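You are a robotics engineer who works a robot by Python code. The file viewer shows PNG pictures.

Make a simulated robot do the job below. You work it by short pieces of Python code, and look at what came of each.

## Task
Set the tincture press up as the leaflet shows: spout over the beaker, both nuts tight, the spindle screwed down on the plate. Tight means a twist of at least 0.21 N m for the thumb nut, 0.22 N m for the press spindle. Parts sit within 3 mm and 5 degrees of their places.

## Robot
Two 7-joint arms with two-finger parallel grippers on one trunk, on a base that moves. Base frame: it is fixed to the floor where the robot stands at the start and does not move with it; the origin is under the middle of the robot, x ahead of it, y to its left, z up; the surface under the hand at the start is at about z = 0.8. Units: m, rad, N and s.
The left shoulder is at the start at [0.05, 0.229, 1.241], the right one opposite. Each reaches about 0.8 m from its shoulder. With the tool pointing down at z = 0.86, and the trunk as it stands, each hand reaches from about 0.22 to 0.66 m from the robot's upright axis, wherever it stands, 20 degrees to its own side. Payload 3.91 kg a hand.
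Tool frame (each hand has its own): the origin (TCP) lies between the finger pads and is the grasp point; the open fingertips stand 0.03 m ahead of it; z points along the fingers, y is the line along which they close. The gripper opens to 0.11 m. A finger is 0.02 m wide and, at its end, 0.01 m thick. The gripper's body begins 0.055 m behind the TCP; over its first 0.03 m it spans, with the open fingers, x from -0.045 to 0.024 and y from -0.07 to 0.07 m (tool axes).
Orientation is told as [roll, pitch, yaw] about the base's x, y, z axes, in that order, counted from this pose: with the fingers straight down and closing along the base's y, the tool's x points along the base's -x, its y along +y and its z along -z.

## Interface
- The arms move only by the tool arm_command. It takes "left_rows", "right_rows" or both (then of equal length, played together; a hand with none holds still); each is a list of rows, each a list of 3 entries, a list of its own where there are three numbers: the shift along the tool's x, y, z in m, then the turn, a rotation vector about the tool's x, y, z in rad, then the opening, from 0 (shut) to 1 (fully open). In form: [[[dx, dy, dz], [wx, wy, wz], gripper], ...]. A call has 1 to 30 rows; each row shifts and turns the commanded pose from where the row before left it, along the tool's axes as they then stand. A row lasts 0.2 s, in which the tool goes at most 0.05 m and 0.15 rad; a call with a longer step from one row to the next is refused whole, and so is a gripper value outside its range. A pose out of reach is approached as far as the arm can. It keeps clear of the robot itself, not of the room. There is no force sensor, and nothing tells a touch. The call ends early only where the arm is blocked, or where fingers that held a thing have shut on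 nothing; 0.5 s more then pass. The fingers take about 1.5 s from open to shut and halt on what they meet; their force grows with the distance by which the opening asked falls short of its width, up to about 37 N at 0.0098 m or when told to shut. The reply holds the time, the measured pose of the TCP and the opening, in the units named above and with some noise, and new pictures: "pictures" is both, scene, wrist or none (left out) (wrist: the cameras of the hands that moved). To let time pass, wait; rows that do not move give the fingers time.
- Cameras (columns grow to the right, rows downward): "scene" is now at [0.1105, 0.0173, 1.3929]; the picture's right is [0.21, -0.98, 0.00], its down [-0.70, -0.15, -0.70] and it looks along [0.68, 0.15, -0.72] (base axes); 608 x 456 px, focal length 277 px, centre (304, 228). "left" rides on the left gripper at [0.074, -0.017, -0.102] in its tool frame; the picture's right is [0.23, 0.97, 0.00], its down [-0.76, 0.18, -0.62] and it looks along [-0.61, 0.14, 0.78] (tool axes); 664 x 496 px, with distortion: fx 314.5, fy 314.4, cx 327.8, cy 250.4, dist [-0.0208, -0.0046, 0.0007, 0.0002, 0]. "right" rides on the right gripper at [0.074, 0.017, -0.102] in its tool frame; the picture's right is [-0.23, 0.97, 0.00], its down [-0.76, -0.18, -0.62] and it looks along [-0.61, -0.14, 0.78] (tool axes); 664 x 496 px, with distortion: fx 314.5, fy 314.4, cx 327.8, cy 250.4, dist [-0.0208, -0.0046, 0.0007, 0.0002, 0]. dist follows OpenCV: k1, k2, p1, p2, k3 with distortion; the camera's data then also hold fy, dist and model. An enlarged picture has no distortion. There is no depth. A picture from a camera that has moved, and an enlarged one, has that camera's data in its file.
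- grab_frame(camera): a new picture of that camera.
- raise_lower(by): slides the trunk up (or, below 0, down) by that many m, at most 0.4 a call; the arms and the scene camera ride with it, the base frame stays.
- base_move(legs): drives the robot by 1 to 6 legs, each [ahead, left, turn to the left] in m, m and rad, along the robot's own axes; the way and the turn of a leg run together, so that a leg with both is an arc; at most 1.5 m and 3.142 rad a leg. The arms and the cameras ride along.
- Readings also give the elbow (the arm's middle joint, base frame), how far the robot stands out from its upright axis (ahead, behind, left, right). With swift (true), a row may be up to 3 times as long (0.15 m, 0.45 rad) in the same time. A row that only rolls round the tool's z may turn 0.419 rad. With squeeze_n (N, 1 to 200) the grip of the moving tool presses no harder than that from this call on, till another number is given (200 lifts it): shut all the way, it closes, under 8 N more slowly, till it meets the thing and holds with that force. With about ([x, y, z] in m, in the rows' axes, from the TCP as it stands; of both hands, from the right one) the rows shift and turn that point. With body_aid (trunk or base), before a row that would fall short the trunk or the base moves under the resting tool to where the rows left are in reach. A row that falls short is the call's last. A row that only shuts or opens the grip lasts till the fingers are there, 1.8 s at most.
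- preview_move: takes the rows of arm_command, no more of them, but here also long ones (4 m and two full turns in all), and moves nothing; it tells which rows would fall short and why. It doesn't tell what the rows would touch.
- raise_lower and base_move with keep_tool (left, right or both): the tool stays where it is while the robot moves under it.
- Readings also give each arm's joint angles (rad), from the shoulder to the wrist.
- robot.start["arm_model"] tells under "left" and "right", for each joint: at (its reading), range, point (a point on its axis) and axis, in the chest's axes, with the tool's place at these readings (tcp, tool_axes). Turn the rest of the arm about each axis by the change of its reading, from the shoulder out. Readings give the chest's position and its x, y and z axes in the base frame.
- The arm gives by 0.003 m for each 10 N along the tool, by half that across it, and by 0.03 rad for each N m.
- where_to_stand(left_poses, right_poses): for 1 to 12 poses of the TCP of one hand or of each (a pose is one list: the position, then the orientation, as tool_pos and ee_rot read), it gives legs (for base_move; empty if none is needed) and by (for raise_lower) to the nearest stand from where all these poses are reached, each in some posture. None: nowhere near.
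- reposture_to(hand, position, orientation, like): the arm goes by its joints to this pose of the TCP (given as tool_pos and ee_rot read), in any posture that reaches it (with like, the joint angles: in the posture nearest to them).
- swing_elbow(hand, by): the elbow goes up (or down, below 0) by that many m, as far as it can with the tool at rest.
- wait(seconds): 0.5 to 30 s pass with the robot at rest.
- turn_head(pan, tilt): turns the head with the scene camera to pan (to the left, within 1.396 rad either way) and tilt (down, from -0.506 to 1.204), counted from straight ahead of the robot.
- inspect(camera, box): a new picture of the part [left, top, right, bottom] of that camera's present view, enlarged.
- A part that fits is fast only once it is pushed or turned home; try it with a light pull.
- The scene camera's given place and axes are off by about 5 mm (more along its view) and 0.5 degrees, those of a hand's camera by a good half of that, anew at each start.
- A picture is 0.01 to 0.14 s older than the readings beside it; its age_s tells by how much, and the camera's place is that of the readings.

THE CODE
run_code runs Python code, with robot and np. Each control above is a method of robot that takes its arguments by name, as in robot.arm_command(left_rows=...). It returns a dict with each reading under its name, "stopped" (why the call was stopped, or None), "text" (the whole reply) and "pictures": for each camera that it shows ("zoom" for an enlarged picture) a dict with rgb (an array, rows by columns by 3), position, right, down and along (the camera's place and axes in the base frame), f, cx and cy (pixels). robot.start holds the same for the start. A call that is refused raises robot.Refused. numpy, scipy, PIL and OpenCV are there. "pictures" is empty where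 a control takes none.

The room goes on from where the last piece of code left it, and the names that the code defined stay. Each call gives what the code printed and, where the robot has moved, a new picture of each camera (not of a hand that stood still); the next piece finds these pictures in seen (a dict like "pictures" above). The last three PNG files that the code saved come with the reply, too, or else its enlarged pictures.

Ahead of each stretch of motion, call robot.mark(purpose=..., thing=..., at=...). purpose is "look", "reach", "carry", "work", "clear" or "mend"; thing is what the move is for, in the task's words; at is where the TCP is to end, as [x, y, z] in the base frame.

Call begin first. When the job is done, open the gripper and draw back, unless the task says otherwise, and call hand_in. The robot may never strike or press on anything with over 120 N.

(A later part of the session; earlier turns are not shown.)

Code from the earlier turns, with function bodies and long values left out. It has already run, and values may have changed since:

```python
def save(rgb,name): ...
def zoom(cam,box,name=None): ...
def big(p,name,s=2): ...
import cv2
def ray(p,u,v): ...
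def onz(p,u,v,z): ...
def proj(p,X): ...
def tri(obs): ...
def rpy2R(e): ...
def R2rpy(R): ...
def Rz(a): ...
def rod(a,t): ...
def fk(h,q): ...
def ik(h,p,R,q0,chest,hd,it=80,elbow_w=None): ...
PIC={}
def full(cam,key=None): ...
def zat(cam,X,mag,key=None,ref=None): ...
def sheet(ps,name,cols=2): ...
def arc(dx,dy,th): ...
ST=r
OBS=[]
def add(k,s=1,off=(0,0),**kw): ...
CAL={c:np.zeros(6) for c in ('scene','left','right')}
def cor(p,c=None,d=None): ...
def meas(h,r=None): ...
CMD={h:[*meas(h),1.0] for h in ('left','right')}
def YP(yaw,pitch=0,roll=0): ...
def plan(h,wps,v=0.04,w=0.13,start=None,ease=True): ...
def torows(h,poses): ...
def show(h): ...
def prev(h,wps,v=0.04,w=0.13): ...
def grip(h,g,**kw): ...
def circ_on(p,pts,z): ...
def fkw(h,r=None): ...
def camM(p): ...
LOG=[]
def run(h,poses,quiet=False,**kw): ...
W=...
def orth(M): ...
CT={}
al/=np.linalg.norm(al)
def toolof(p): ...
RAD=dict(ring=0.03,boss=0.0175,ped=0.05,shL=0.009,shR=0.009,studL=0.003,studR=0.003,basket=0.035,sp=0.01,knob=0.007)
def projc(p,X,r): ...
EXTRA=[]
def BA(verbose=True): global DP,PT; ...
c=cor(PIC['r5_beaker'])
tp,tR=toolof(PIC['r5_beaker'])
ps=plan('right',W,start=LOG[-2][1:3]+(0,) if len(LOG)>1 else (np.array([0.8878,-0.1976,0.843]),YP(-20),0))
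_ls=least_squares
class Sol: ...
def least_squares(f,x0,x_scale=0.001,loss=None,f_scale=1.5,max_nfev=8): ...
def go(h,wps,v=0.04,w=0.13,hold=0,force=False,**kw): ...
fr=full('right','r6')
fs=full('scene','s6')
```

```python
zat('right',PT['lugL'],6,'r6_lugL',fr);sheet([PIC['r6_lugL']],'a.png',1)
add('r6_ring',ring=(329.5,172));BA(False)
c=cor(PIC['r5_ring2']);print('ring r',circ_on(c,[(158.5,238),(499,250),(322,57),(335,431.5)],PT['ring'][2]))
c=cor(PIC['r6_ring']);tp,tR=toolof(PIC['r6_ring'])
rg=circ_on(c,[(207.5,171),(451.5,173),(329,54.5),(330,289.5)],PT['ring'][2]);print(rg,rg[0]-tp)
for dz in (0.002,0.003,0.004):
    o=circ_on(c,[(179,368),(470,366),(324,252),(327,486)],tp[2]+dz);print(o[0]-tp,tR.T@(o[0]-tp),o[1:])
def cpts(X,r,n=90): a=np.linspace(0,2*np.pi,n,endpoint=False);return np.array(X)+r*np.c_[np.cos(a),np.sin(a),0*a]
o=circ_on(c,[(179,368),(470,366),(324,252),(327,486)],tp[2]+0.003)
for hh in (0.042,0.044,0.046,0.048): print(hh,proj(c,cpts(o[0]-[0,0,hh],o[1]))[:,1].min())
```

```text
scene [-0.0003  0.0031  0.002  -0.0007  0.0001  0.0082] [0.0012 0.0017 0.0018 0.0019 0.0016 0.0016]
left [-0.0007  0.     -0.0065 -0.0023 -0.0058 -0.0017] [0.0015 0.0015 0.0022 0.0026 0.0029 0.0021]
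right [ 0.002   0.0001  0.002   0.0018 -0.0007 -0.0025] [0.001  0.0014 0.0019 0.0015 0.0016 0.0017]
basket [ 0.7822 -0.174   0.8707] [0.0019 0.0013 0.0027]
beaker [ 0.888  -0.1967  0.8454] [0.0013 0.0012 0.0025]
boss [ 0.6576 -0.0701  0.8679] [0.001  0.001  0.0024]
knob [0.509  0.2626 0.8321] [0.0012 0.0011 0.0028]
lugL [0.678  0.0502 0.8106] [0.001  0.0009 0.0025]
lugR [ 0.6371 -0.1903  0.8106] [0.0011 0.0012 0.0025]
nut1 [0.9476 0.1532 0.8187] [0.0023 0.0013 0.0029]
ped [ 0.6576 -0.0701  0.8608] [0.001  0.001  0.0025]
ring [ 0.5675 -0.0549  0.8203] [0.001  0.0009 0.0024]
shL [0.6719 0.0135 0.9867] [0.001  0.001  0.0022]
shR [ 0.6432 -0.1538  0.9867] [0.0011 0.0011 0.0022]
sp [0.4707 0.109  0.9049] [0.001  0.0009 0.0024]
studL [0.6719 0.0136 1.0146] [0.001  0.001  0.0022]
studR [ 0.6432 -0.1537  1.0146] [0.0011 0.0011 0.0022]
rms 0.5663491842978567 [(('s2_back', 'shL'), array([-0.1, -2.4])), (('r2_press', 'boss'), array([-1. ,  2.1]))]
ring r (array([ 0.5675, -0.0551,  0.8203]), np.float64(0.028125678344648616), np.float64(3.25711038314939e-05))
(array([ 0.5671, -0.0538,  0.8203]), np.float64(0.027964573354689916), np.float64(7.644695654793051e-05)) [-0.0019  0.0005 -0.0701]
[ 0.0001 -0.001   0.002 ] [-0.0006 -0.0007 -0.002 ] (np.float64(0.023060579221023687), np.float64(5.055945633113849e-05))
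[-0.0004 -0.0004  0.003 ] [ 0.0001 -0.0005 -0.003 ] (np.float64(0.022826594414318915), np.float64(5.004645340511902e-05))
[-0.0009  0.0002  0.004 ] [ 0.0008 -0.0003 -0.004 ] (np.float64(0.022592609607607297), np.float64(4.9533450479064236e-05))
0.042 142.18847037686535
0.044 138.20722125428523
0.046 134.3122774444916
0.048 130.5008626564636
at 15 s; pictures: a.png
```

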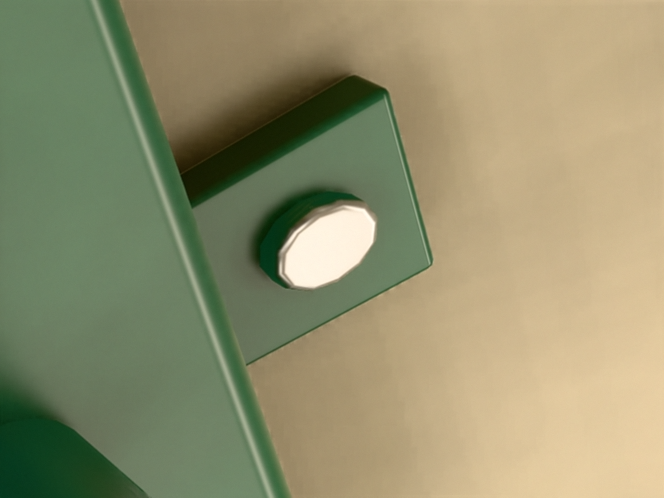

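```python
RAD['ring']=0.028;add('r6_lugL',lugL=(329,247.5))
go('right',[([0.5653,-0.0535,0.868],None,None),([0.5653,-0.0535,0.8612],None,None)],v=0.012,hold=1,pictures='none')
fr=full('right','r7');fs=full('scene','s7');print(toolof(fr)[0])
sheet([zat('right',PT['ring']+[0,0,.02],2.5,'r7_ring',fr),zat('scene',PT['ring']+[0,0,.02],6,'s7_a',fs)],'a.png')
```

```text
right t 16.3 pos [ 0.5689 -0.0526  0.8604] rpy [ -0.23   0.29 -35.12] w 0.0454 | meas-cmd mm [ 3.6  0.9 -0.8] deg [-0.02  0.37 -0.12] 
   q [1.03, 1.525, -1.874, 2.328, -2.239, 1.019, -1.068] elbow [0.5275, -0.2995, 1.2182] chest [0.2216, 0.1523, 1.2408] stopped None
   fk-cmd mm [ 2.6  0.9 -1.2] deg [-0.13  0.26 -0.24]
[ 0.5688 -0.0513  0.861 ]
at 16 s; pictures: scene, right, a.png
```

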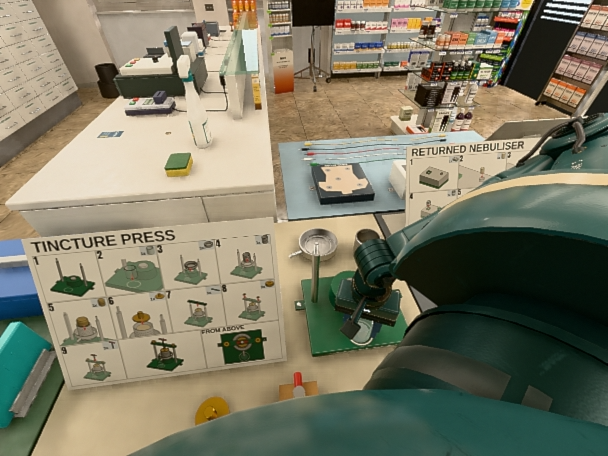

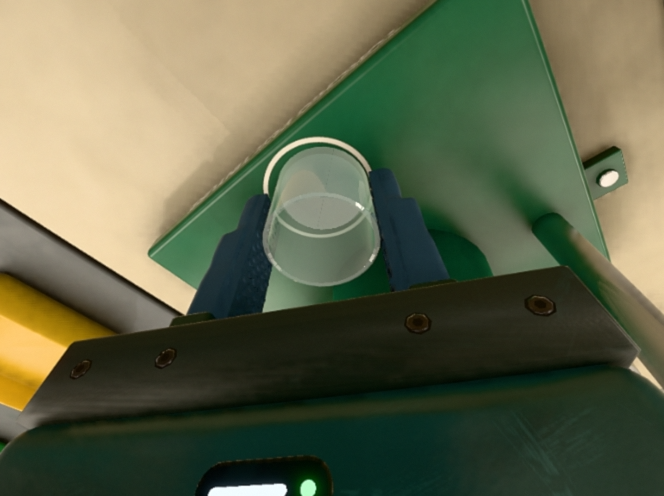

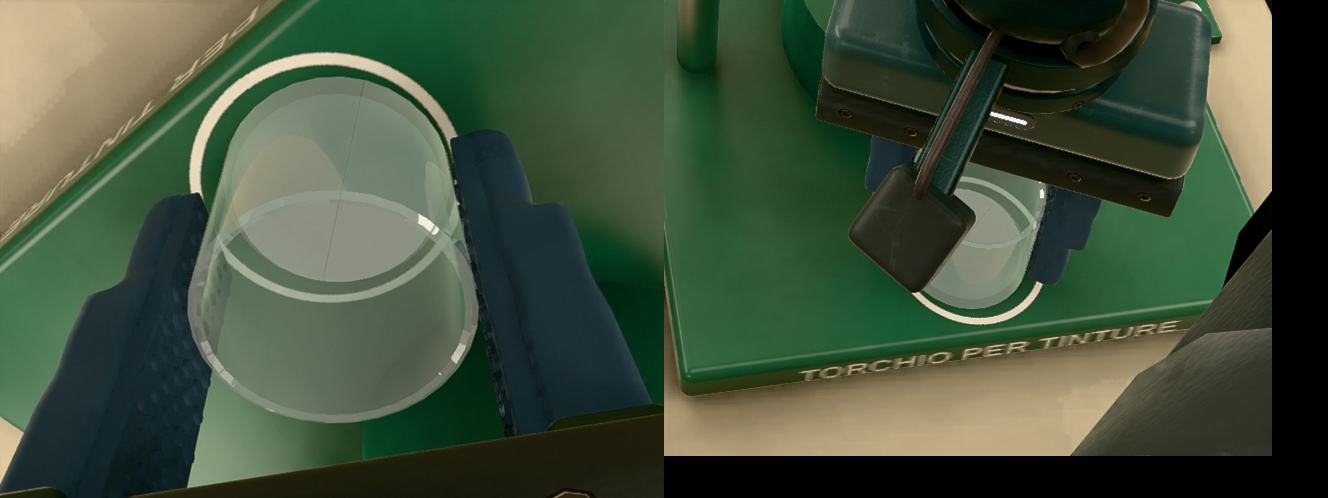

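```python
c=cor(PIC['r7_ring']);tp,tR=toolof(PIC['r7_ring'])
rg=circ_on(c,[(189.5,176),(327,52),(331,302.5),(457,134)],PT['ring'][2]);print(rg)
o=circ_on(c,[(187.5,306),(479,304),(333,190),(335,423.5)],tp[2]+0.0023);print(o)
b=circ_on(c,[(340,77),(342,281),(228,172),(455,175)],PT['ring'][2]);print(b)
d=rg[0]-b[0];d[2]=0;print(d)
p=CMD['right'][0].copy()
run('right',[(p+d*0.3+[0,0,0.001],CMD['right'][1],0),(p+d+[0,0,0.001],CMD['right'][1],0),(p+d,CMD['right'][1],0)],pictures='none')
fr=full('right','r8');print(toolof(fr)[0])
sheet([zat('right',PT['ring']+[0,0,.02],2.5,'r8_ring',fr),zat('scene',PT['ring']+[0,0,.02],6,'s8_a',fs)],'a.png')
```

```text
(array([ 0.5671, -0.0533,  0.8203]), np.float64(0.02783776251167545), np.float64(1.113538097883892e-05))
(array([ 0.5687, -0.052 ,  0.8633]), np.float64(0.023015657848845003), np.float64(8.429016510467857e-06))
(array([ 0.5687, -0.0511,  0.8203]), np.float64(0.022731738914408117), np.float64(7.978640660363619e-05))
[-0.0016 -0.0023  0.    ]
right t 17.4 pos [ 0.5663 -0.0554  0.8594] rpy [ -0.11   0.17 -35.12] w 0.0454 | meas-cmd mm [ 2.6  0.4 -1.8] deg [ 0.    0.21 -0.12] 
   q [1.023, 1.534, -1.878, 2.334, -2.251, 1.012, -1.066] elbow [0.5257, -0.299, 1.218] chest [0.2215, 0.1524, 1.2409] stopped None
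   fk-cmd mm [ 1.3  1.  -1.6] deg [-0.09  0.2  -0.2 ]
[ 0.5665 -0.0539  0.8592]
at 17 s; pictures: scene, a.png
```

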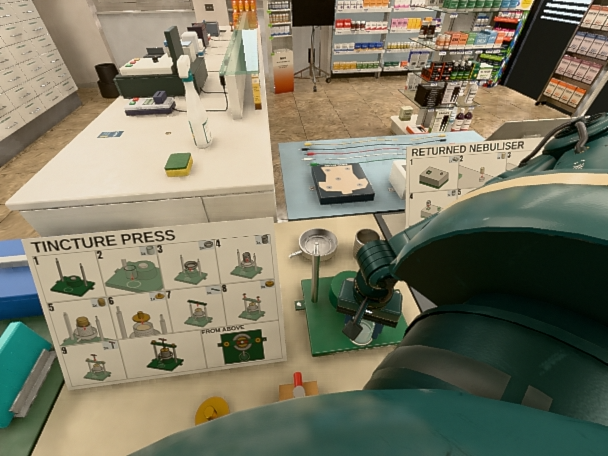

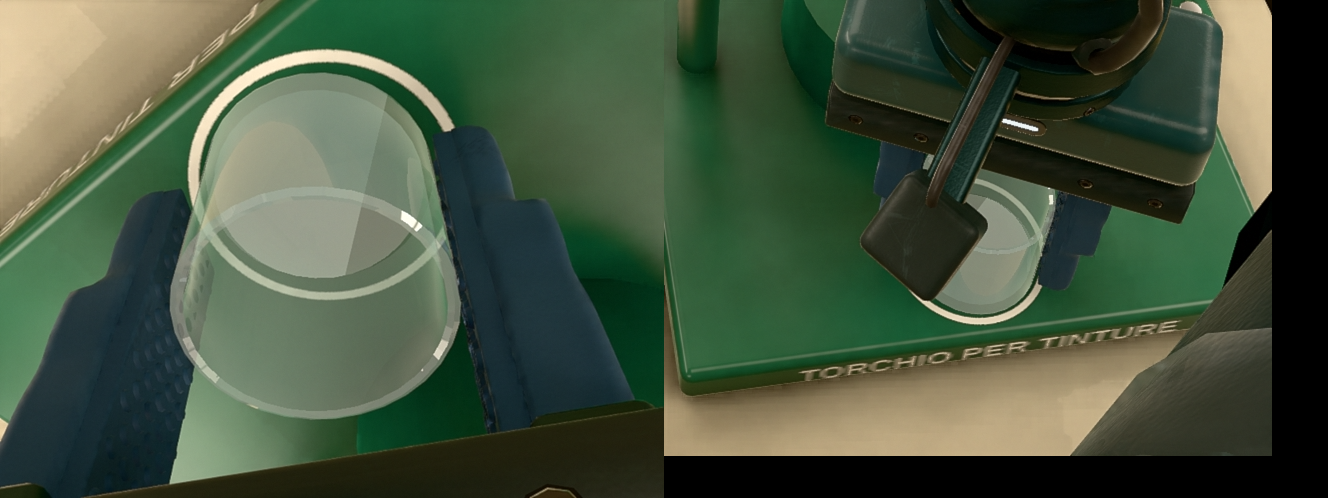

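```python
robot.mark(purpose="clear",thing="beaker",at=[0.567,-0.056,0.905])
grip('right',0.6,pictures='none',quiet=True)
robot.mark(purpose="reach",thing="pan with spout",at=[0.851,-0.111,0.848])
p=CMD['right'][0]
W=[([p[0]+0.002,p[1],0.905],None,0.6),([0.603,-0.061,1.0],YP(-52),0.5),([0.70,-0.08,1.02],YP(-95),0.4),([0.825,-0.106,0.98],YP(-152),0.3),([0.851,-0.111,0.905],YP(-173.5),0.25)]
go('right',W,w=0.14,hold=1)
fr=full('right','r9');fs=full('scene','s9');print(toolof(fr)[0])
sheet([zat('right',[0.845,-0.05,0.82],1.5,'r9_pan',fr),zat('scene',[0.845,-0.06,0.83],6,'s9_pan',fs),zat('scene',PT['ring']+[0,0,.02],6,'s9_a',fs),zat('right',[0.832,0.02,0.815],4,'r9_spout',fr)],'a.png')
```

```text
right t 22.6 pos [ 0.8526 -0.1149  0.9032] rpy [  -0.17   -0.34 -173.66] w 0.029 | meas-cmd mm [ 1.6 -3.9 -1.8] deg [ 0.13  0.36 -0.16] 
   q [1.244, 1.22, -1.613, 1.274, -1.571, 1.21, 0.401] elbow [0.6011, -0.2356, 1.2011] chest [0.2217, 0.1524, 1.241] stopped None
   fk-cmd mm [ 0.  -3.1 -2.7] deg [ 0.1   0.45 -0.2 ]
[ 0.853  -0.1126  0.9041]
at 23 s; pictures: scene, right, a.png
```

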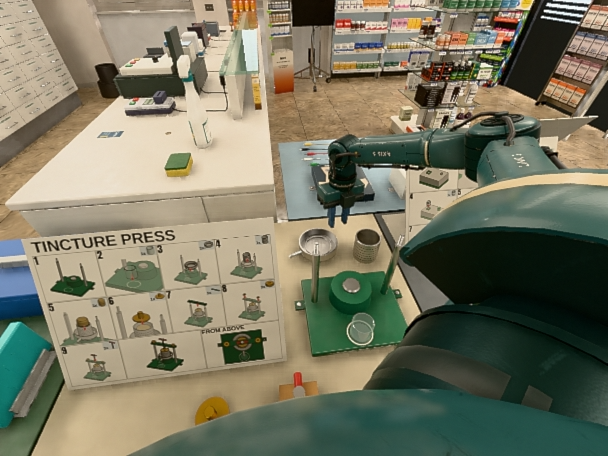

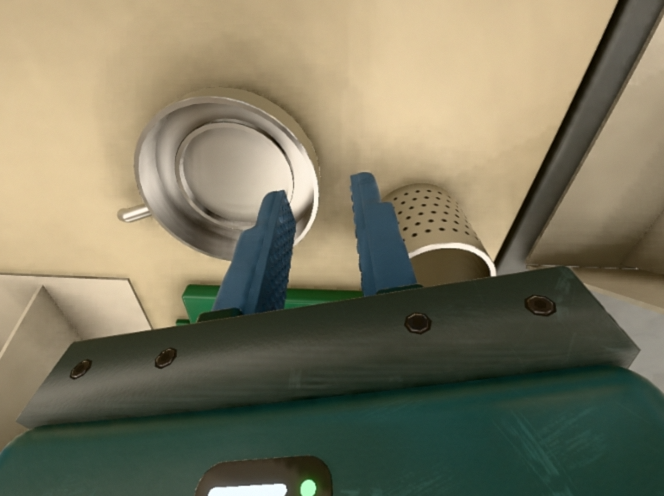

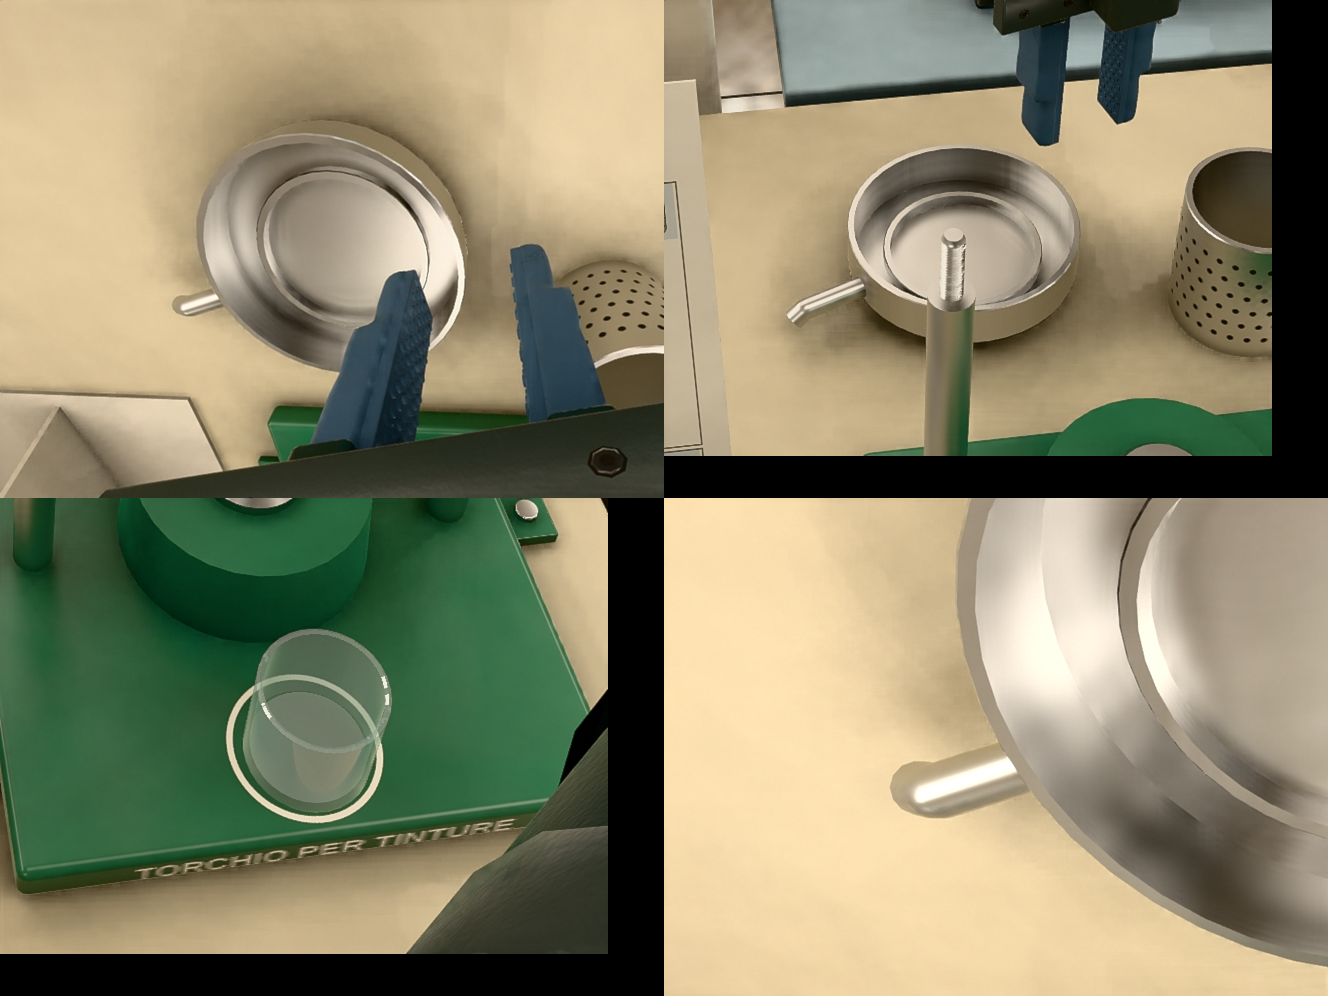

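```python
from scipy.ndimage import map_coordinates,gaussian_filter
import inspect as _i
def efit(key,X,r,win=5,sign=0,arcs=None,fix_r=False,free_z=False,draw=None,it=3,c=None):
    """fit a level circle to edges; arcs: ranges of picture angle (deg, 0=right, 90=down)"""
    c=c or cor(PIC[key]);im=gaussian_filter(np.asarray(c['rgb']).astype(float),(0.8,0.8,0));X=np.array(X,float)
    for k in range(it):
        uv=proj(c,cpts(X,r,180));t=np.roll(uv,-1,0)-np.roll(uv,1,0);n=np.c_[t[:,1],-t[:,0]];n/=np.linalg.norm(n,axis=1)[:,None];m=uv.mean(0);n*=np.sign(((uv-m)*n).sum(1))[:,None]
        ang=np.degrees(np.arctan2(*(uv-m).T[::-1]))%360;ok=(uv[:,0]>3)&(uv[:,1]>3)&(uv[:,0]<im.shape[1]-3)&(uv[:,1]<im.shape[0]-3)
        if arcs: ok&=np.any([((ang-a)%360)<=((b-a)%360) for a,b in arcs],0)
        wn=win if k==0 else max(2.5,win/2**k);s=np.arange(-wn,wn+.01,0.25);pts=uv[ok][:,None]+s[None,:,None]*n[ok][:,None]
        v=np.stack([map_coordinates(im[...,j],[pts[...,1]-.5,pts[...,0]-.5],order=3,mode='nearest') for j in range(3)],-1);g=np.gradient(v,axis=1)
        g=np.linalg.norm(g,axis=2) if sign==0 else sign*g.sum(2);j=g.argmax(1);good=(j>0)&(j<len(s)-1);e=pts[np.arange(len(j)),j][good]
        D=np.array([ray(c,*q)[1] for q in e]);o=c['position']
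        def f(x):
            z=x[2] if free_z else X[2];rr=r if (fix_r or free_z) else x[2];P=o+D*((z-o[2])/D[:,2])[:,None];return (np.linalg.norm(P[:,:2]-x[:2],axis=1)-rr)/px
        px=np.linalg.norm(X-o)/c['f'];so=_ls(f,[X[0],X[1],X[2] if free_z else r],loss='cauchy',f_scale=0.8 if k else 1.5,x_scale=1e-3)
        X[:2]=so.x[:2]
        if free_z: X[2]=so.x[2]
        elif not fix_r: r=so.x[2]
    inl=np.abs(so.fun)<1.2
    if draw is not None:
        for q in proj(c,cpts(X,r,120)): cv2.circle(draw,(int(q[0]),int(q[1])),0,(255,0,255),-1)
        for q in e[inl][::2]: cv2.circle(draw,(int(q[0]),int(q[1])),1,(0,120,255),-1)
    print(key,X,'r %.5f'%r,'inl',inl.sum(),'/',ok.sum());return X,r
def canvas(k): return np.ascontiguousarray(np.asarray(PIC[k]['rgb']).astype(np.uint8)).copy()
def addc(key,name,X,r):
    RAD.setdefault(name,r);u,v=projc(cor(PIC[key]),np.array(X),RAD[name]);OBS[:]=[o for o in OBS if not(o[0]==key and o[1]==name)];OBS.append((key,name,u,v))
a,b=cor(PIC['r9_pan']),cor(PIC['s9_pan'])
Xp,e=tri([(a,331,253.5),(b,300,228.5)]);print(Xp,e);Xi,e=tri([(a,344,246),(b,299,248.5)]);print(Xi,e)
d1,d2=canvas('r9_pan'),canvas('s9_pan')
g=circ_on(a,[(196.5,236),(466,272),(310,135),(335,371),(250,334)],0.828);X,r=efit('r9_pan',g[0],g[1],3,draw=d1,arcs=[(95,400)]);addc('r9_pan','pan',X,r)
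g=circ_on(b,[(184,225),(416,230),(300,145),(330,308)],0.828);X,r=efit('s9_pan',g[0],g[1],3,draw=d2);addc('s9_pan','pan',X,r)
RAD['panring']=0.038;add('r9_pan',panring=(344,246));add('s9_pan',panring=(299,248.5));add('r9_spout',spout=(251,290));add('s9_pan',spout=(129,319))
BA(False)
d=PT['spout']-PT['pan'];print(np.degrees(np.arctan2(d[1],d[0])),np.linalg.norm(d[:2]))
sheet([d1,d2],'a.png')
```

```text
[ 0.8471 -0.0536  0.8257] [0.0039, 0.0039]
[ 0.845  -0.0542  0.8131] [0.0025, 0.0025]
r9_pan [ 0.8395 -0.0495  0.828 ] r 0.05686 inl 144 / 149
s9_pan [ 0.8454 -0.057   0.828 ] r 0.05547 inl 141 / 180
scene [-0.001   0.0031  0.0024  0.0001 -0.0008  0.0078] [0.0011 0.0017 0.0018 0.0017 0.0015 0.0015]
left [-0.0005  0.0001 -0.006  -0.0029 -0.0052 -0.0024] [0.0015 0.0015 0.0022 0.0026 0.0028 0.002 ]
right [ 0.003   0.0003  0.0026  0.0014 -0.0004 -0.0036] [0.0007 0.0014 0.0019 0.0015 0.0016 0.0016]
basket [ 0.7833 -0.1734  0.8704] [0.0018 0.0011 0.0026]
beaker [ 0.8892 -0.1961  0.8453] [0.0011 0.001  0.0024]
boss [ 0.6585 -0.0695  0.8676] [0.0009 0.0008 0.0023]
knob [0.5098 0.2632 0.8313] [0.0011 0.001  0.0028]
lugL [0.6789 0.0507 0.8103] [0.0009 0.0008 0.0024]
lugR [ 0.6381 -0.1897  0.8103] [0.001  0.001  0.0024]
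nut1 [0.9488 0.1541 0.8182] [0.0022 0.001  0.0028]
pan [ 0.8414 -0.0535  0.8348] [0.0009 0.0009 0.0026]
panring [ 0.8428 -0.0541  0.8176] [0.0009 0.0009 0.0026]
ped [ 0.6585 -0.0696  0.8605] [0.0009 0.0008 0.0024]
ring [ 0.5683 -0.0543  0.8199] [0.0008 0.0008 0.0024]
shL [0.6728 0.0141 0.9863] [0.0009 0.0008 0.0022]
shR [ 0.6443 -0.1533  0.9863] [0.0009 0.0009 0.0022]
sp [0.4715 0.1094 0.9044] [0.0009 0.0008 0.0024]
spout [0.8251 0.0354 0.8153] [0.0009 0.0011 0.0024]
studL [0.6727 0.0142 1.0143] [0.0009 0.0008 0.0022]
studR [ 0.6443 -0.1532  1.0142] [0.0009 0.0009 0.0022]
rms 0.5317407804808177 [(('s2_back', 'shL'), array([-0.1, -2.4])), (('r2_press', 'boss'), array([-0.9,  2.1]))]
100.3615085957086 0.09039665656739043
at 23 s; pictures: a.png
```

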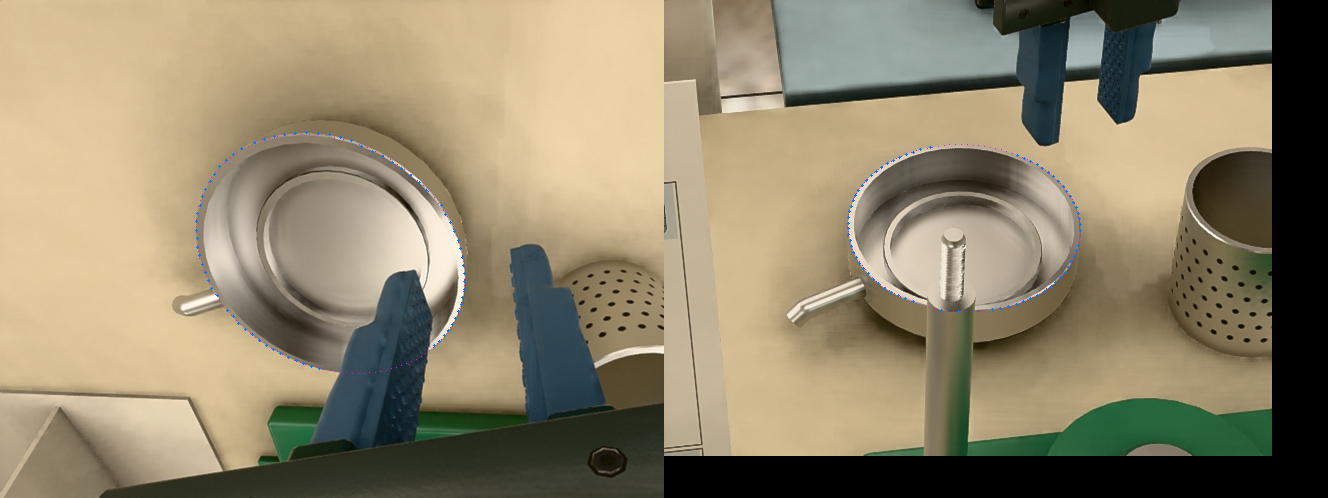

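```python
robot.mark(purpose="reach",thing="pan with spout",at=[0.8513,-0.1065,0.850])
go('right',[([0.850,-0.1055,0.875],YP(-170),0.22),([0.8498,-0.1052,0.8515],YP(-169.6),0.2)],v=0.025,pictures='none')
grip('right',0,squeeze_n=200)
fr=full('right','r10');fs=full('scene','s10');print(toolof(fr)[0])
sheet([zat('right',[0.84,-0.04,0.83],1.5,'r10_pan',fr),zat('scene',[0.845,-0.06,0.83],6,'s10_pan',fs)],'a.png')
```

```text
right t 23.8 pos [ 0.8518 -0.1069  0.8489] rpy [  -0.06    0.   -169.88] w 0.0222 | meas-cmd mm [ 2.  -1.7 -2.6] deg [ 0.06  0.01 -0.28] 
   q [1.141, 1.138, -1.63, 1.18, -1.567, 1.087, 0.326] elbow [0.6095, -0.2163, 1.179] chest [0.2216, 0.1524, 1.241] stopped None
   fk-cmd mm [ 0.4 -1.9 -2.9] deg [ 0.02  0.03 -0.32]
right t 24.6 pos [ 0.8516 -0.1071  0.8489] rpy [  -0.06    0.   -169.88] w 0.0035 | meas-cmd mm [ 1.8 -1.9 -2.6] deg [ 0.06  0.01 -0.28] 
   q [1.141, 1.138, -1.63, 1.18, -1.567, 1.087, 0.326] elbow [0.6095, -0.2163, 1.179] chest [0.2215, 0.1523, 1.241] stopped None
   fk-cmd mm [ 0.3 -2.  -2.9] deg [ 0.02  0.03 -0.32]
[ 0.8505 -0.1058  0.85  ]
at 25 s; pictures: scene, right, a.png
```

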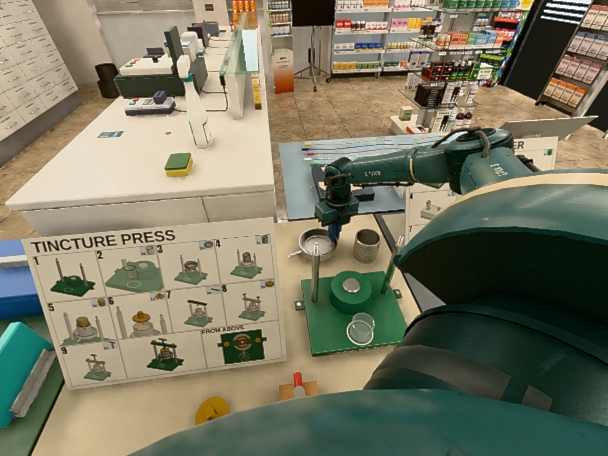

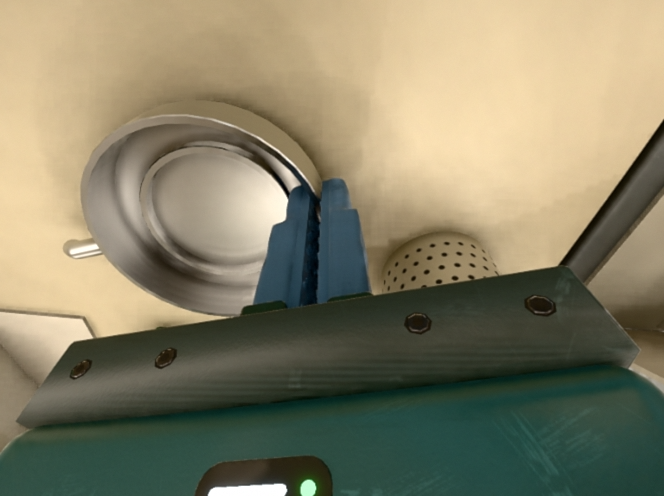

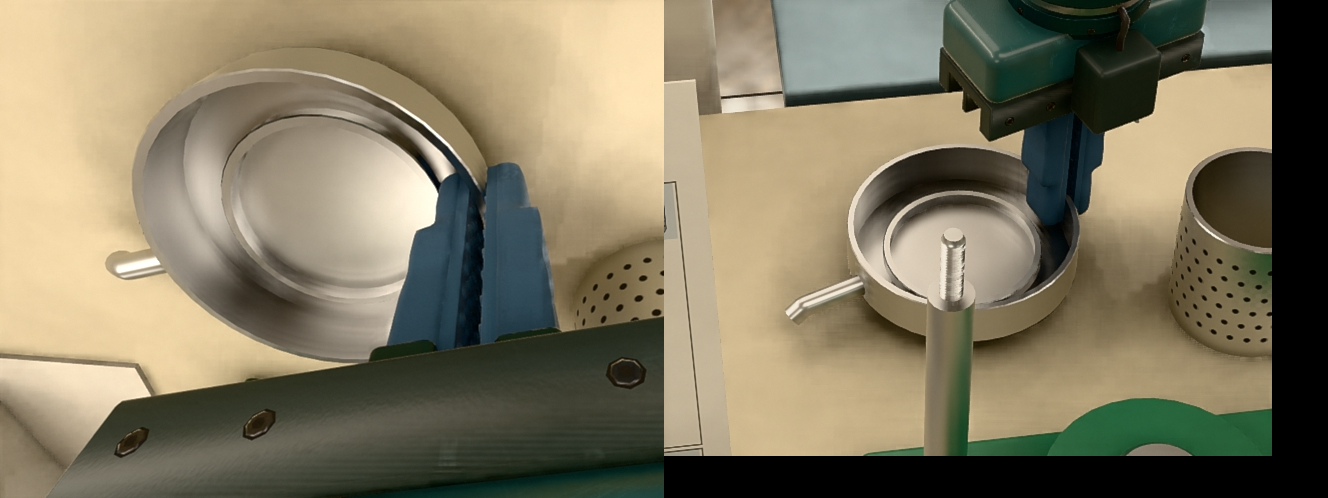

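```python
def viaC(cx,cy,z,yaw,off=0.0535):
    R=YP(yaw);return (np.array([cx,cy,z])+R[:,1]*off-OFF,R,None)
OFF=np.array([0.0015,-0.0008,-0.0018])
robot.mark(purpose="carry",thing="pan with spout",at=[0.7112,-0.0785,0.910])
W=[viaC(0.839,-0.058,0.885,-164),viaC(0.78,-0.089,0.94,-113),viaC(0.70,-0.0767,0.945,-99.65),viaC(0.6585,-0.0695,0.93,-99.65)]
go('right',W,v=0.03,w=0.12,hold=1)
fr=full('right','r11');fs=full('scene','s11');print(toolof(fr)[0])
sheet([zat('right',(200,225),1.5,'r11_pan',fr),zat('scene',PT['boss']+[-0.01,0,0.02],4.5,'s11_pan',fs)],'a.png')
```

```text
right t 28.0 pos [ 0.7131 -0.0791  0.9302] rpy [  -0.11    0.   -100.27] w 0.0033 | meas-cmd mm [ 3.4 -1.4 -1.6] deg [ 0.02  0.11 -0.62] 
   q [1.183, 1.522, -1.58, 1.979, -1.752, 1.218, -0.445] elbow [0.533, -0.2958, 1.2271] chest [0.2217, 0.1523, 1.241] stopped None
   fk-cmd mm [ 2.1 -1.2 -1.9] deg [-0.04  0.12 -0.71]
[ 0.7115 -0.0772  0.9316]
at 28 s; pictures: scene, right, a.png
```

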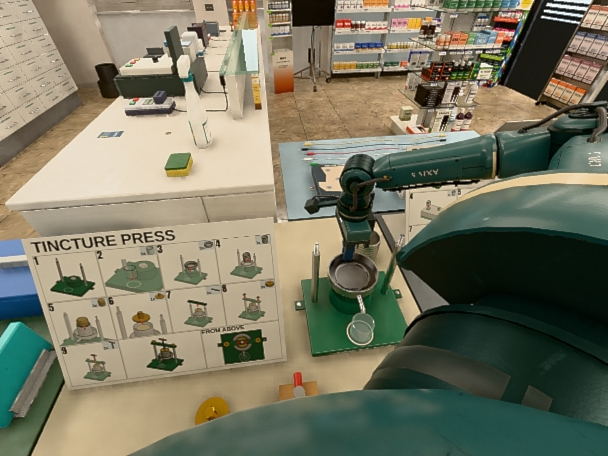

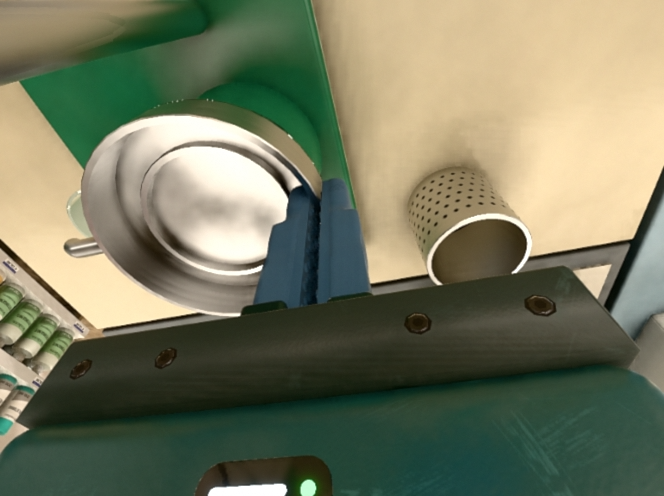

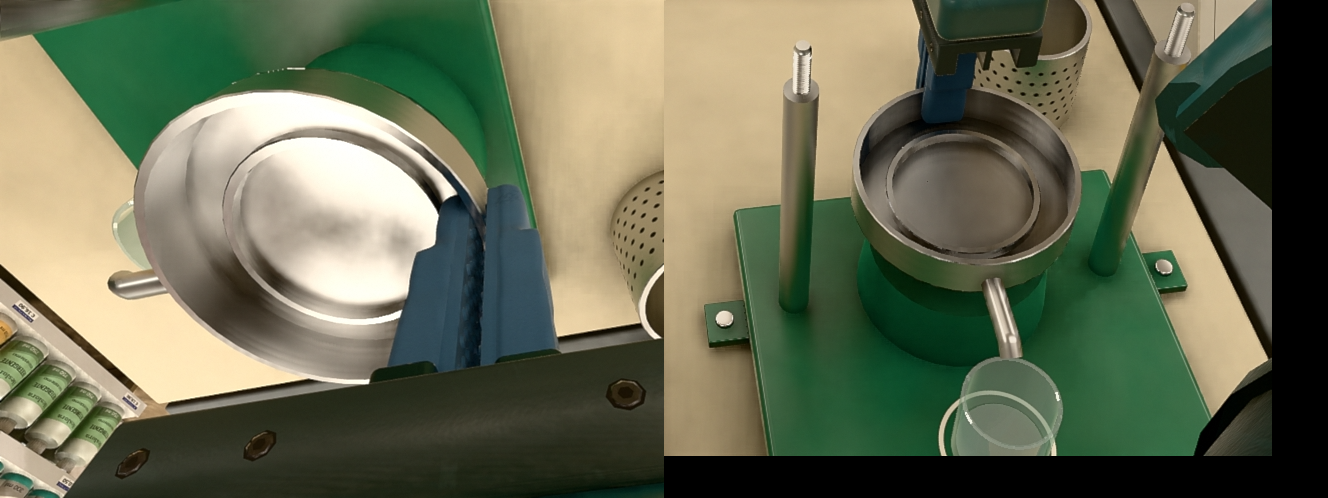

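```python
def corD(key,pose=None):
    p=PIC[key];pose=pose or key.split('_')[0]
    if pose!=key.split('_')[0]: p=dict(p);p.update({k:PIC[pose][k] for k in ('position','right','down','along')})
    return cor(p,d=DP.get(pose))
c=corD('s11_pan','s2');print([proj(c,PT[n])[0].round(1) for n in ('lugL','lugR','studL','studR')])
zat('right',PT['basket'],3.5,'r11_basket',fr);zat('right',(260,120),4,'r11_ped',fr)
D=[canvas(k) for k in ('r11_pan','s11_pan','r11_basket','r11_ped')]
tp,tR=toolof(fr);G=tp+tR@[0,-0.0535,0.015]
X1,r1=efit('r11_pan',G,0.055,8,draw=D[0],arcs=[(95,310)])
X2,r2=efit('s11_pan',G,0.055,5,draw=D[1],c=c,arcs=[(290,220)])
Xb,rb=efit('r11_basket',PT['basket'],0.0345,12,sign=-1,draw=D[2],arcs=[(150,30)])
Xq,rq=efit('r11_ped',PT['ped'],0.05,12,draw=D[3],arcs=[(262,330)],fix_r=True)
sheet(D,'a.png')
```

```text
[array([ 60.2, 318. ]), array([499.6, 265.6]), array([138.2,  45.7]), array([522.8,   7.5])]
r11_pan [ 0.6607 -0.0669  0.9167] r 0.05432 inl 87 / 99
s11_pan [ 0.6588 -0.0674  0.9167] r 0.05486 inl 139 / 148
r11_basket [ 0.7826 -0.1732  0.8704] r 0.03357 inl 99 / 126
r11_ped [ 0.6596 -0.0711  0.8605] r 0.05000 inl 17 / 27
at 28 s; pictures: a.png
```

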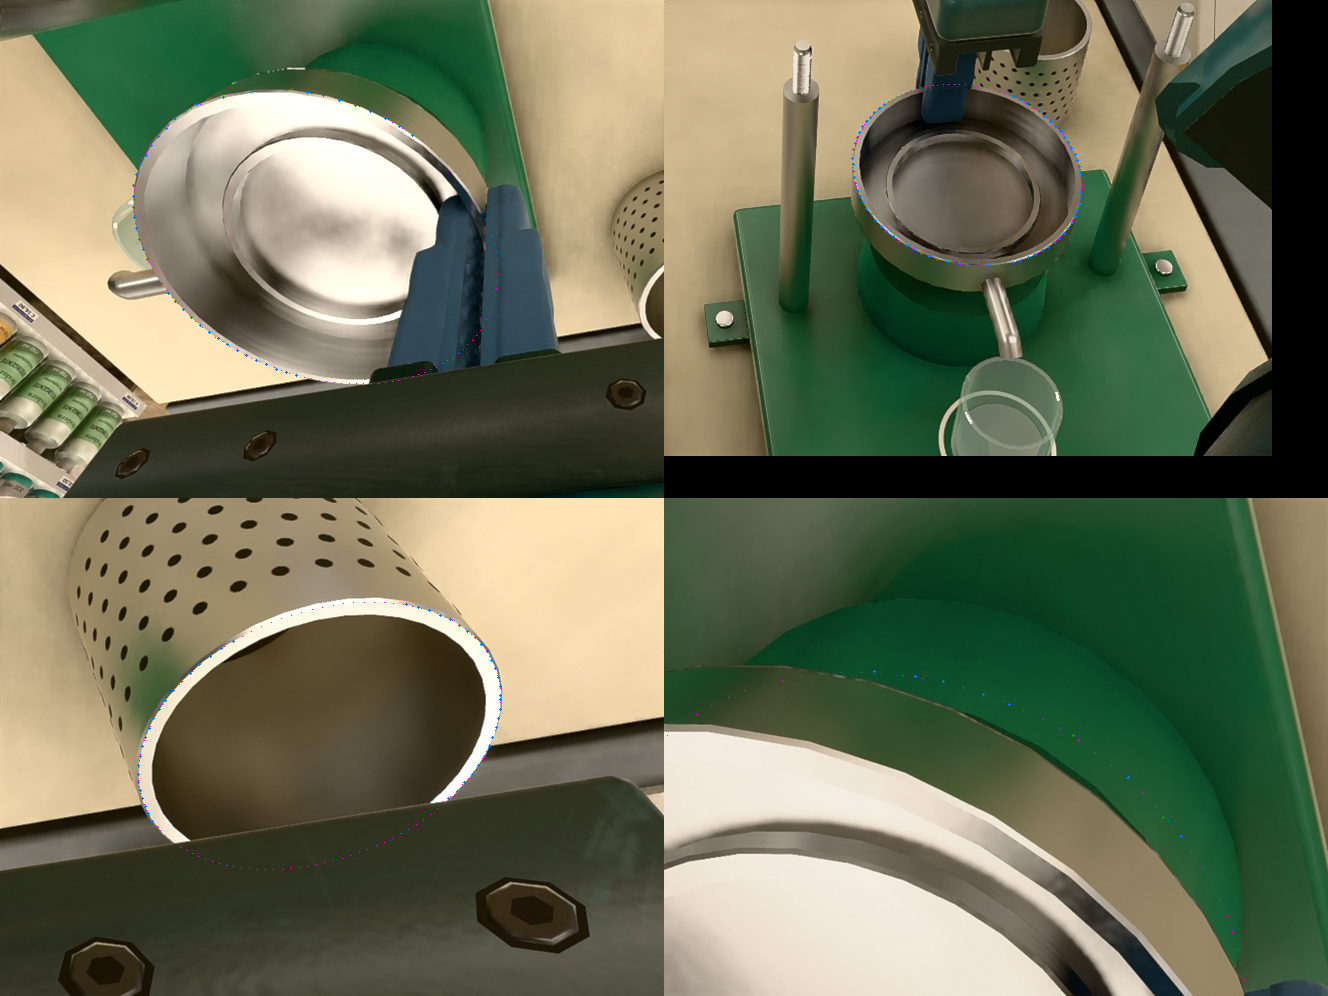

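```python
sp_=tri([(c,348,357),(cor(PIC['r11_pan']),118,283)]);d=sp_[0]-[0.6598,-0.0677,0];ang=np.degrees(np.arctan2(d[1],d[0]));print(sp_,ang)
d=PT['ring']-PT['boss'];tg=np.degrees(np.arctan2(d[1],d[0]));print(tg)
dy=float(np.clip(tg-ang,-2,2))
p,R,_=CMD['right'];cen=p-R[:,1]*0.0535+[-0.0013,-0.0018,0];R2=YP(-99.65+dy);q=cen+R2[:,1]*0.0535
go('right',[(q-[0,0,0.008],R2,None),(q-[0,0,0.0205],R2,None)],v=0.006,hold=1,pictures='none')
fr=full('right','r12');fs=full('scene','s12');print(toolof(fr)[0])
zat('right',(200,225),1.5,'r12_pan',fr),zat('scene',PT['boss']+[-0.01,0,0.02],4.5,'s12_pan',fs)
D=[canvas(k) for k in ('r12_pan','s12_pan')]
tp,tR=toolof(fr);G=tp+tR@[0,-0.0535,0.0158]
efit('r12_pan',G,0.055,8,draw=D[0],arcs=[(95,310)],free_z=True)
efit('s12_pan',[0.6585,-0.0695,0.8953],0.055,5,draw=D[1],c=corD('s12_pan','s2'),arcs=[(290,220)])
sheet(D,'a.png')
```

```text
(array([ 0.5705, -0.0509,  0.897 ]), [0.0007, 0.0007]) 169.31853711959428
170.40196936347337
right t 29.9 pos [ 0.7111 -0.0804  0.9094] rpy [ -0.11   0.17 -99.06] w 0.0033 | meas-cmd mm [ 2.5 -1.9 -1.9] deg [ 0.19  0.09 -0.5 ] 
   q [1.143, 1.504, -1.604, 1.957, -1.782, 1.157, -0.459] elbow [0.539, -0.2911, 1.224] chest [0.2218, 0.1523, 1.241] stopped None
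   fk-cmd mm [ 1.4 -1.6 -2. ] deg [ 0.09  0.01 -0.52]
[ 0.7102 -0.0805  0.9099]
r12_pan [ 0.658  -0.072   0.8932] r 0.05500 inl 86 / 100
s12_pan [ 0.6564 -0.0692  0.8953] r 0.05368 inl 91 / 148
at 30 s; pictures: scene, right, a.png
```

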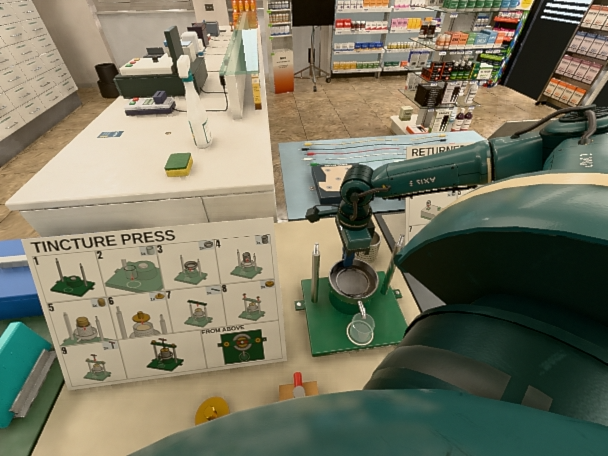

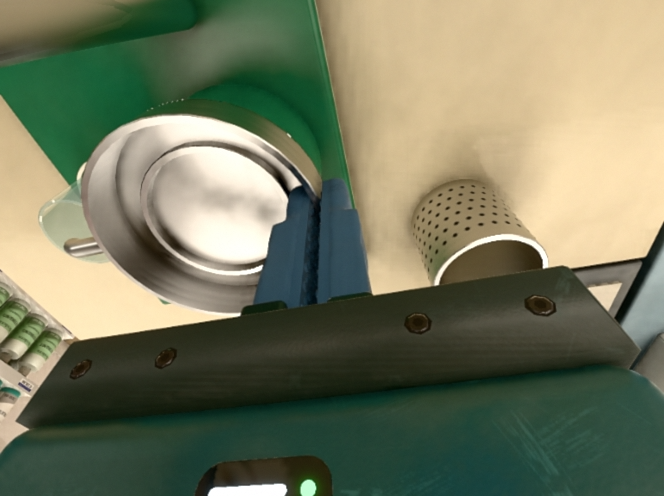

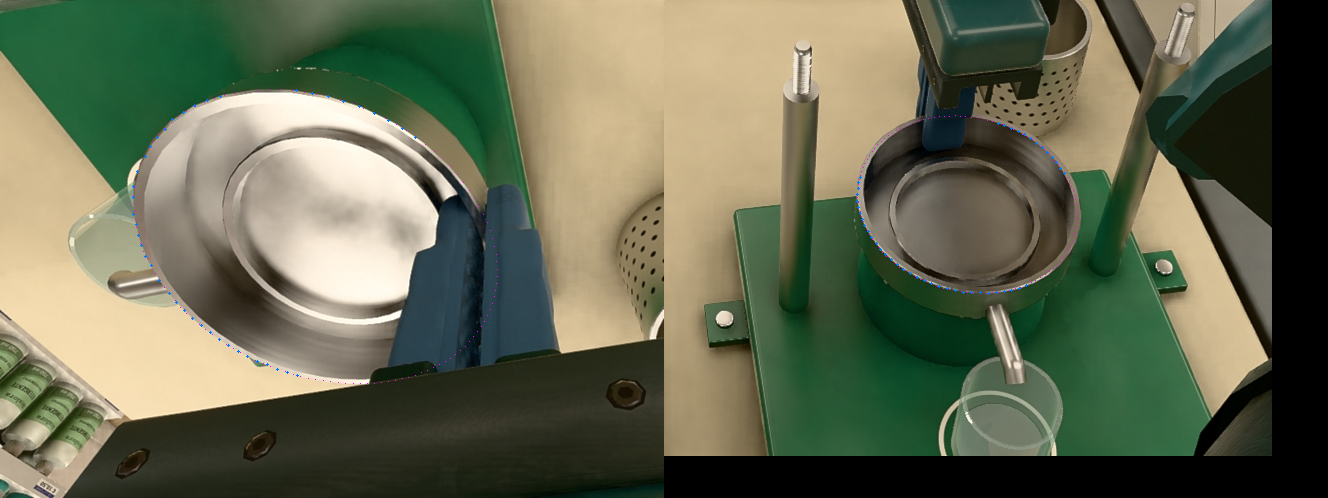

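```python
def seg(a,b,n=30): return np.linspace(np.array(a,float),np.array(b,float),n)
def quad(a,b,c,n=40): a,b,c=map(np.array,(a,b,c));s_=np.linspace(0,1,n);return (a+s_[:,None,None]*(b-a)+s_[None,:,None]*(c-a)).reshape(-1,3)
c2=corD('s2');
LTR=tri([(cor(PIC['s1_studL']),19,18),(corD('s9_pan','s2'),32,80),(cor(PIC['r2_back']),1137-664,467)])[0];LTL=onz(c2,22,238.5,LTR[2]);LBR=onz(c2,287,361,0.803)
print(LTR,LTL,LBR)
OB={'leaf':(quad(LTR,LTL,LBR),0.002),'neb':(quad([0.732,-0.273,0.8],[0.66,-0.69,0.8],np.array([0.732,-0.273,0.8])+LTR-LBR),0.002)}
for n in 'LR':
    OB['post'+n]=(seg(PT['sh'+n]-[0,0,0.165],PT['sh'+n]-[0,0,.005]),0.009);OB['stud'+n]=(seg(PT['sh'+n],PT['stud'+n]-[0,0,.002],8),0.004)
def handclear(h,poses):
    out={};sg=1 if h=='right' else -1
    for p,R,g in poses:
        w=max(0.066,g*0.055+0.02)
        B=[([-.045,-w,-.085],[.024,w,-.055]),([-.047,-.072,-.125],[.03,.072,-.085]),([-.048,-.048,-.24],[.048,.048,-.125]),([.055,sg*.02-.024,-.14],[.108,sg*.02+.024,-.088]),([-.013,-g*.055-.018,-.055],[.013,g*.055+.018,.03])]
        for n,(P,r) in OB.items():
            Q=(P-p)@R
            for i,(lo,hi) in enumerate(B):
                d=np.linalg.norm(np.maximum(np.maximum(lo-Q,Q-hi),0),axis=1).min()-r
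                if d<out.get(n,(9,))[0]: out[n]=(round(float(d),3),i)
    return {k:v for k,v in out.items() if v[0]<0.06}
p,R,_=CMD['right']
W=[(p+[0.001,0,0.03],None,0.25),([0.735,-0.09,0.965],YP(-106),0.55),([0.775,-0.155,0.955],YP(-120),0.82),(np.array([0.783,-0.1733,0.92])-OFF,YP(-125),0.85)]
cl=handclear('right',plan('right',W,0.01));print(cl)
assert min(v[0] for v in cl.values())>0.012
run('right',[(p-[0,0,0.0012],R,0),(p-[0,0,0.0012],R,0)],pictures='none')
robot.mark(purpose="clear",thing="pan with spout",at=[0.712,-0.079,0.94])
grip('right',0.17,pictures='none',quiet=True)
robot.mark(purpose="reach",thing="basket",at=[0.783,-0.1733,0.878])
go('right',W,v=0.025,hold=1)
fr=full('right','r13');fs=full('scene','s13');print(toolof(fr)[0])
zat('right',PT['basket'],2.2,'r13_basket',fr),zat('scene',PT['boss']+[-0.02,0,0.01],6,'s13_pan',fs)
D=[canvas(k) for k in ('r13_basket','s13_pan')]
Xb,rb=efit('r13_basket',PT['basket'],0.0337,10,sign=-1,draw=D[0])
efit('s13_pan',[0.6585,-0.0695,0.8945],0.055,3,draw=D[1],c=corD('s13_pan','s2'),fix_r=True)
sheet(D,'a.png')
```

```text
[0.7106 0.0852 1.0665] [0.7839 0.4987 1.0665] [0.5631 0.1105 0.803 ]
{'leaf': (0.055, 3), 'neb': (0.043, 0), 'postL': (0.042, 3), 'studL': (0.041, 3), 'postR': (0.03, 0), 'studR': (0.033, 1)}
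right t 30.5 pos [ 0.7114 -0.0808  0.9086] rpy [ -0.23   0.06 -99.06] w 0.0033 | meas-cmd mm [ 2.8 -2.3 -1.5] deg [ 0.09  0.22 -0.5 ] 
   q [1.141, 1.501, -1.606, 1.953, -1.782, 1.155, -0.459] elbow [0.5399, -0.2939, 1.2256] chest [0.2217, 0.1523, 1.241] stopped None
   fk-cmd mm [ 1.3 -1.7 -2.3] deg [ 0.05  0.12 -0.57]
right t 33.8 pos [ 0.7823 -0.175   0.9184] rpy [  -0.29   -0.17 -125.36] w 0.0943 | meas-cmd mm [ 0.8 -2.5 -3.4] deg [ 0.02  0.33 -0.36] 
   q [1.122, 1.518, -1.525, 1.576, -1.593, 1.173, -0.438] elbow [0.5312, -0.2942, 1.2248] chest [0.2216, 0.1524, 1.241] stopped None
   fk-cmd mm [-0.4 -1.7 -3.7] deg [ 0.09  0.35 -0.31]
[ 0.7825 -0.1742  0.9197]
r13_basket [ 0.7839 -0.1743  0.8704] r 0.03357 inl 142 / 180
s13_pan [ 0.6567 -0.0694  0.8945] r 0.05500 inl 137 / 180
at 34 s; pictures: scene, right, a.png
```

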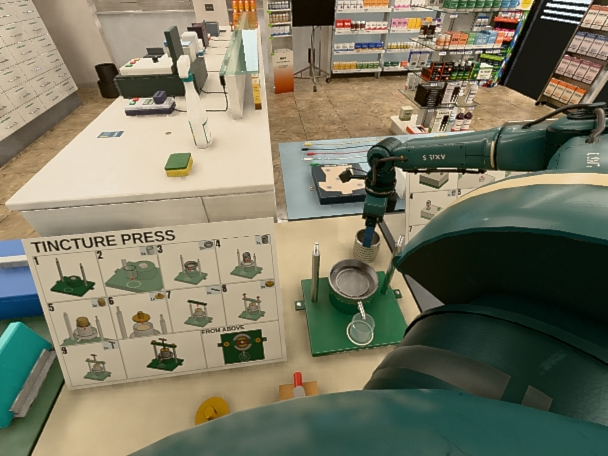

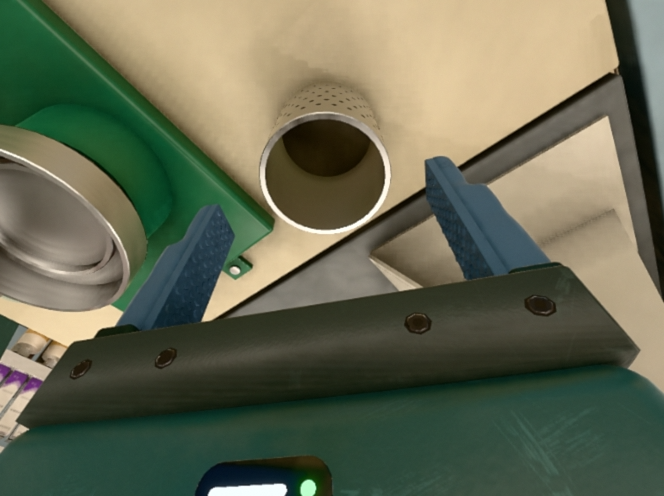

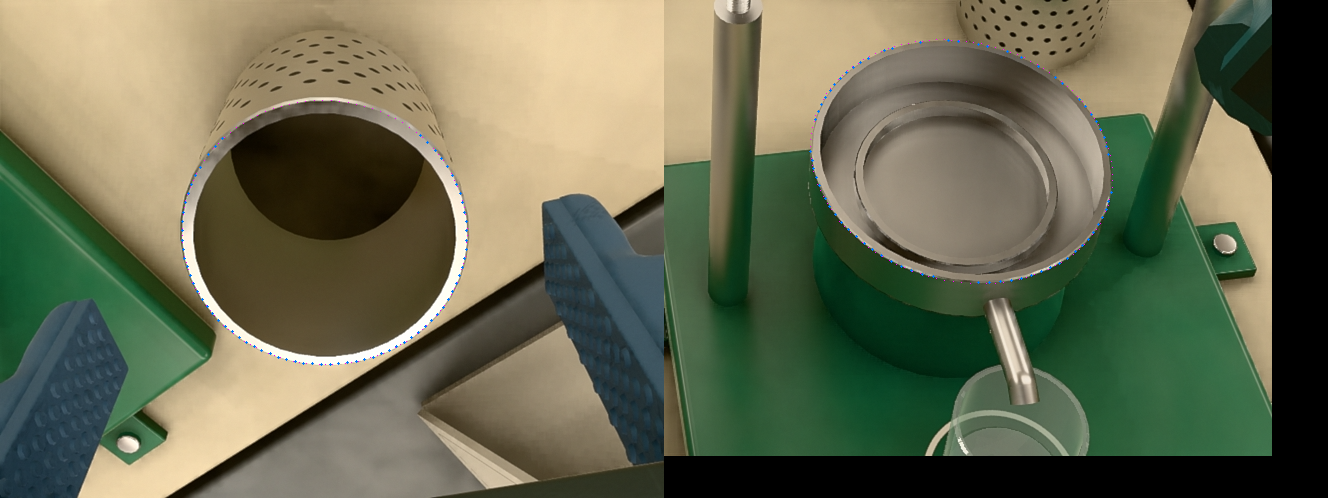

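```python
RAD['basket']=0.0336;addc('r13_basket','basket',Xb,rb);add('r13_basket',lugR=(127.5,444))
addc('r11_basket','basket',[0.7826,-0.1732,0.8704],0.0336)
zat('right',(100,215),2.2,'r13_pan',fr)
D=[canvas(k) for k in ('r13_pan','s13_pan')]
X,r=efit('r13_pan',[0.658,-0.070,0.893],0.055,12,draw=D[0],fix_r=True)
X,r=efit('r13_pan',X,0.055,4,draw=D[0])
cs=corD('s13_pan','s2')
o=circ_on(cs,[(189,172),(394,196),(280,101),(305,265)],0.8755);print(o)
o2=circ_on(cs,[(198,172),(385,196),(280,107),(305,258)],0.8755);print(o2)
d=onz(cs,1025-664,402,0.873)-PT['boss'];print(np.degrees(np.arctan2(d[1],d[0])))
sheet(D,'a.png')
```

```text
r13_pan [ 0.66   -0.0711  0.893 ] r 0.05500 inl 100 / 101
r13_pan [ 0.66   -0.0711  0.893 ] r 0.05501 inl 100 / 101
(array([ 0.6587, -0.0705,  0.8755]), np.float64(0.037887548647351076), np.float64(0.0004248025870603327))
(array([ 0.6587, -0.0706,  0.8755]), np.float64(0.03473629364306076), np.float64(0.00023340614133073726))
171.47055832883314
at 34 s; pictures: a.png
```

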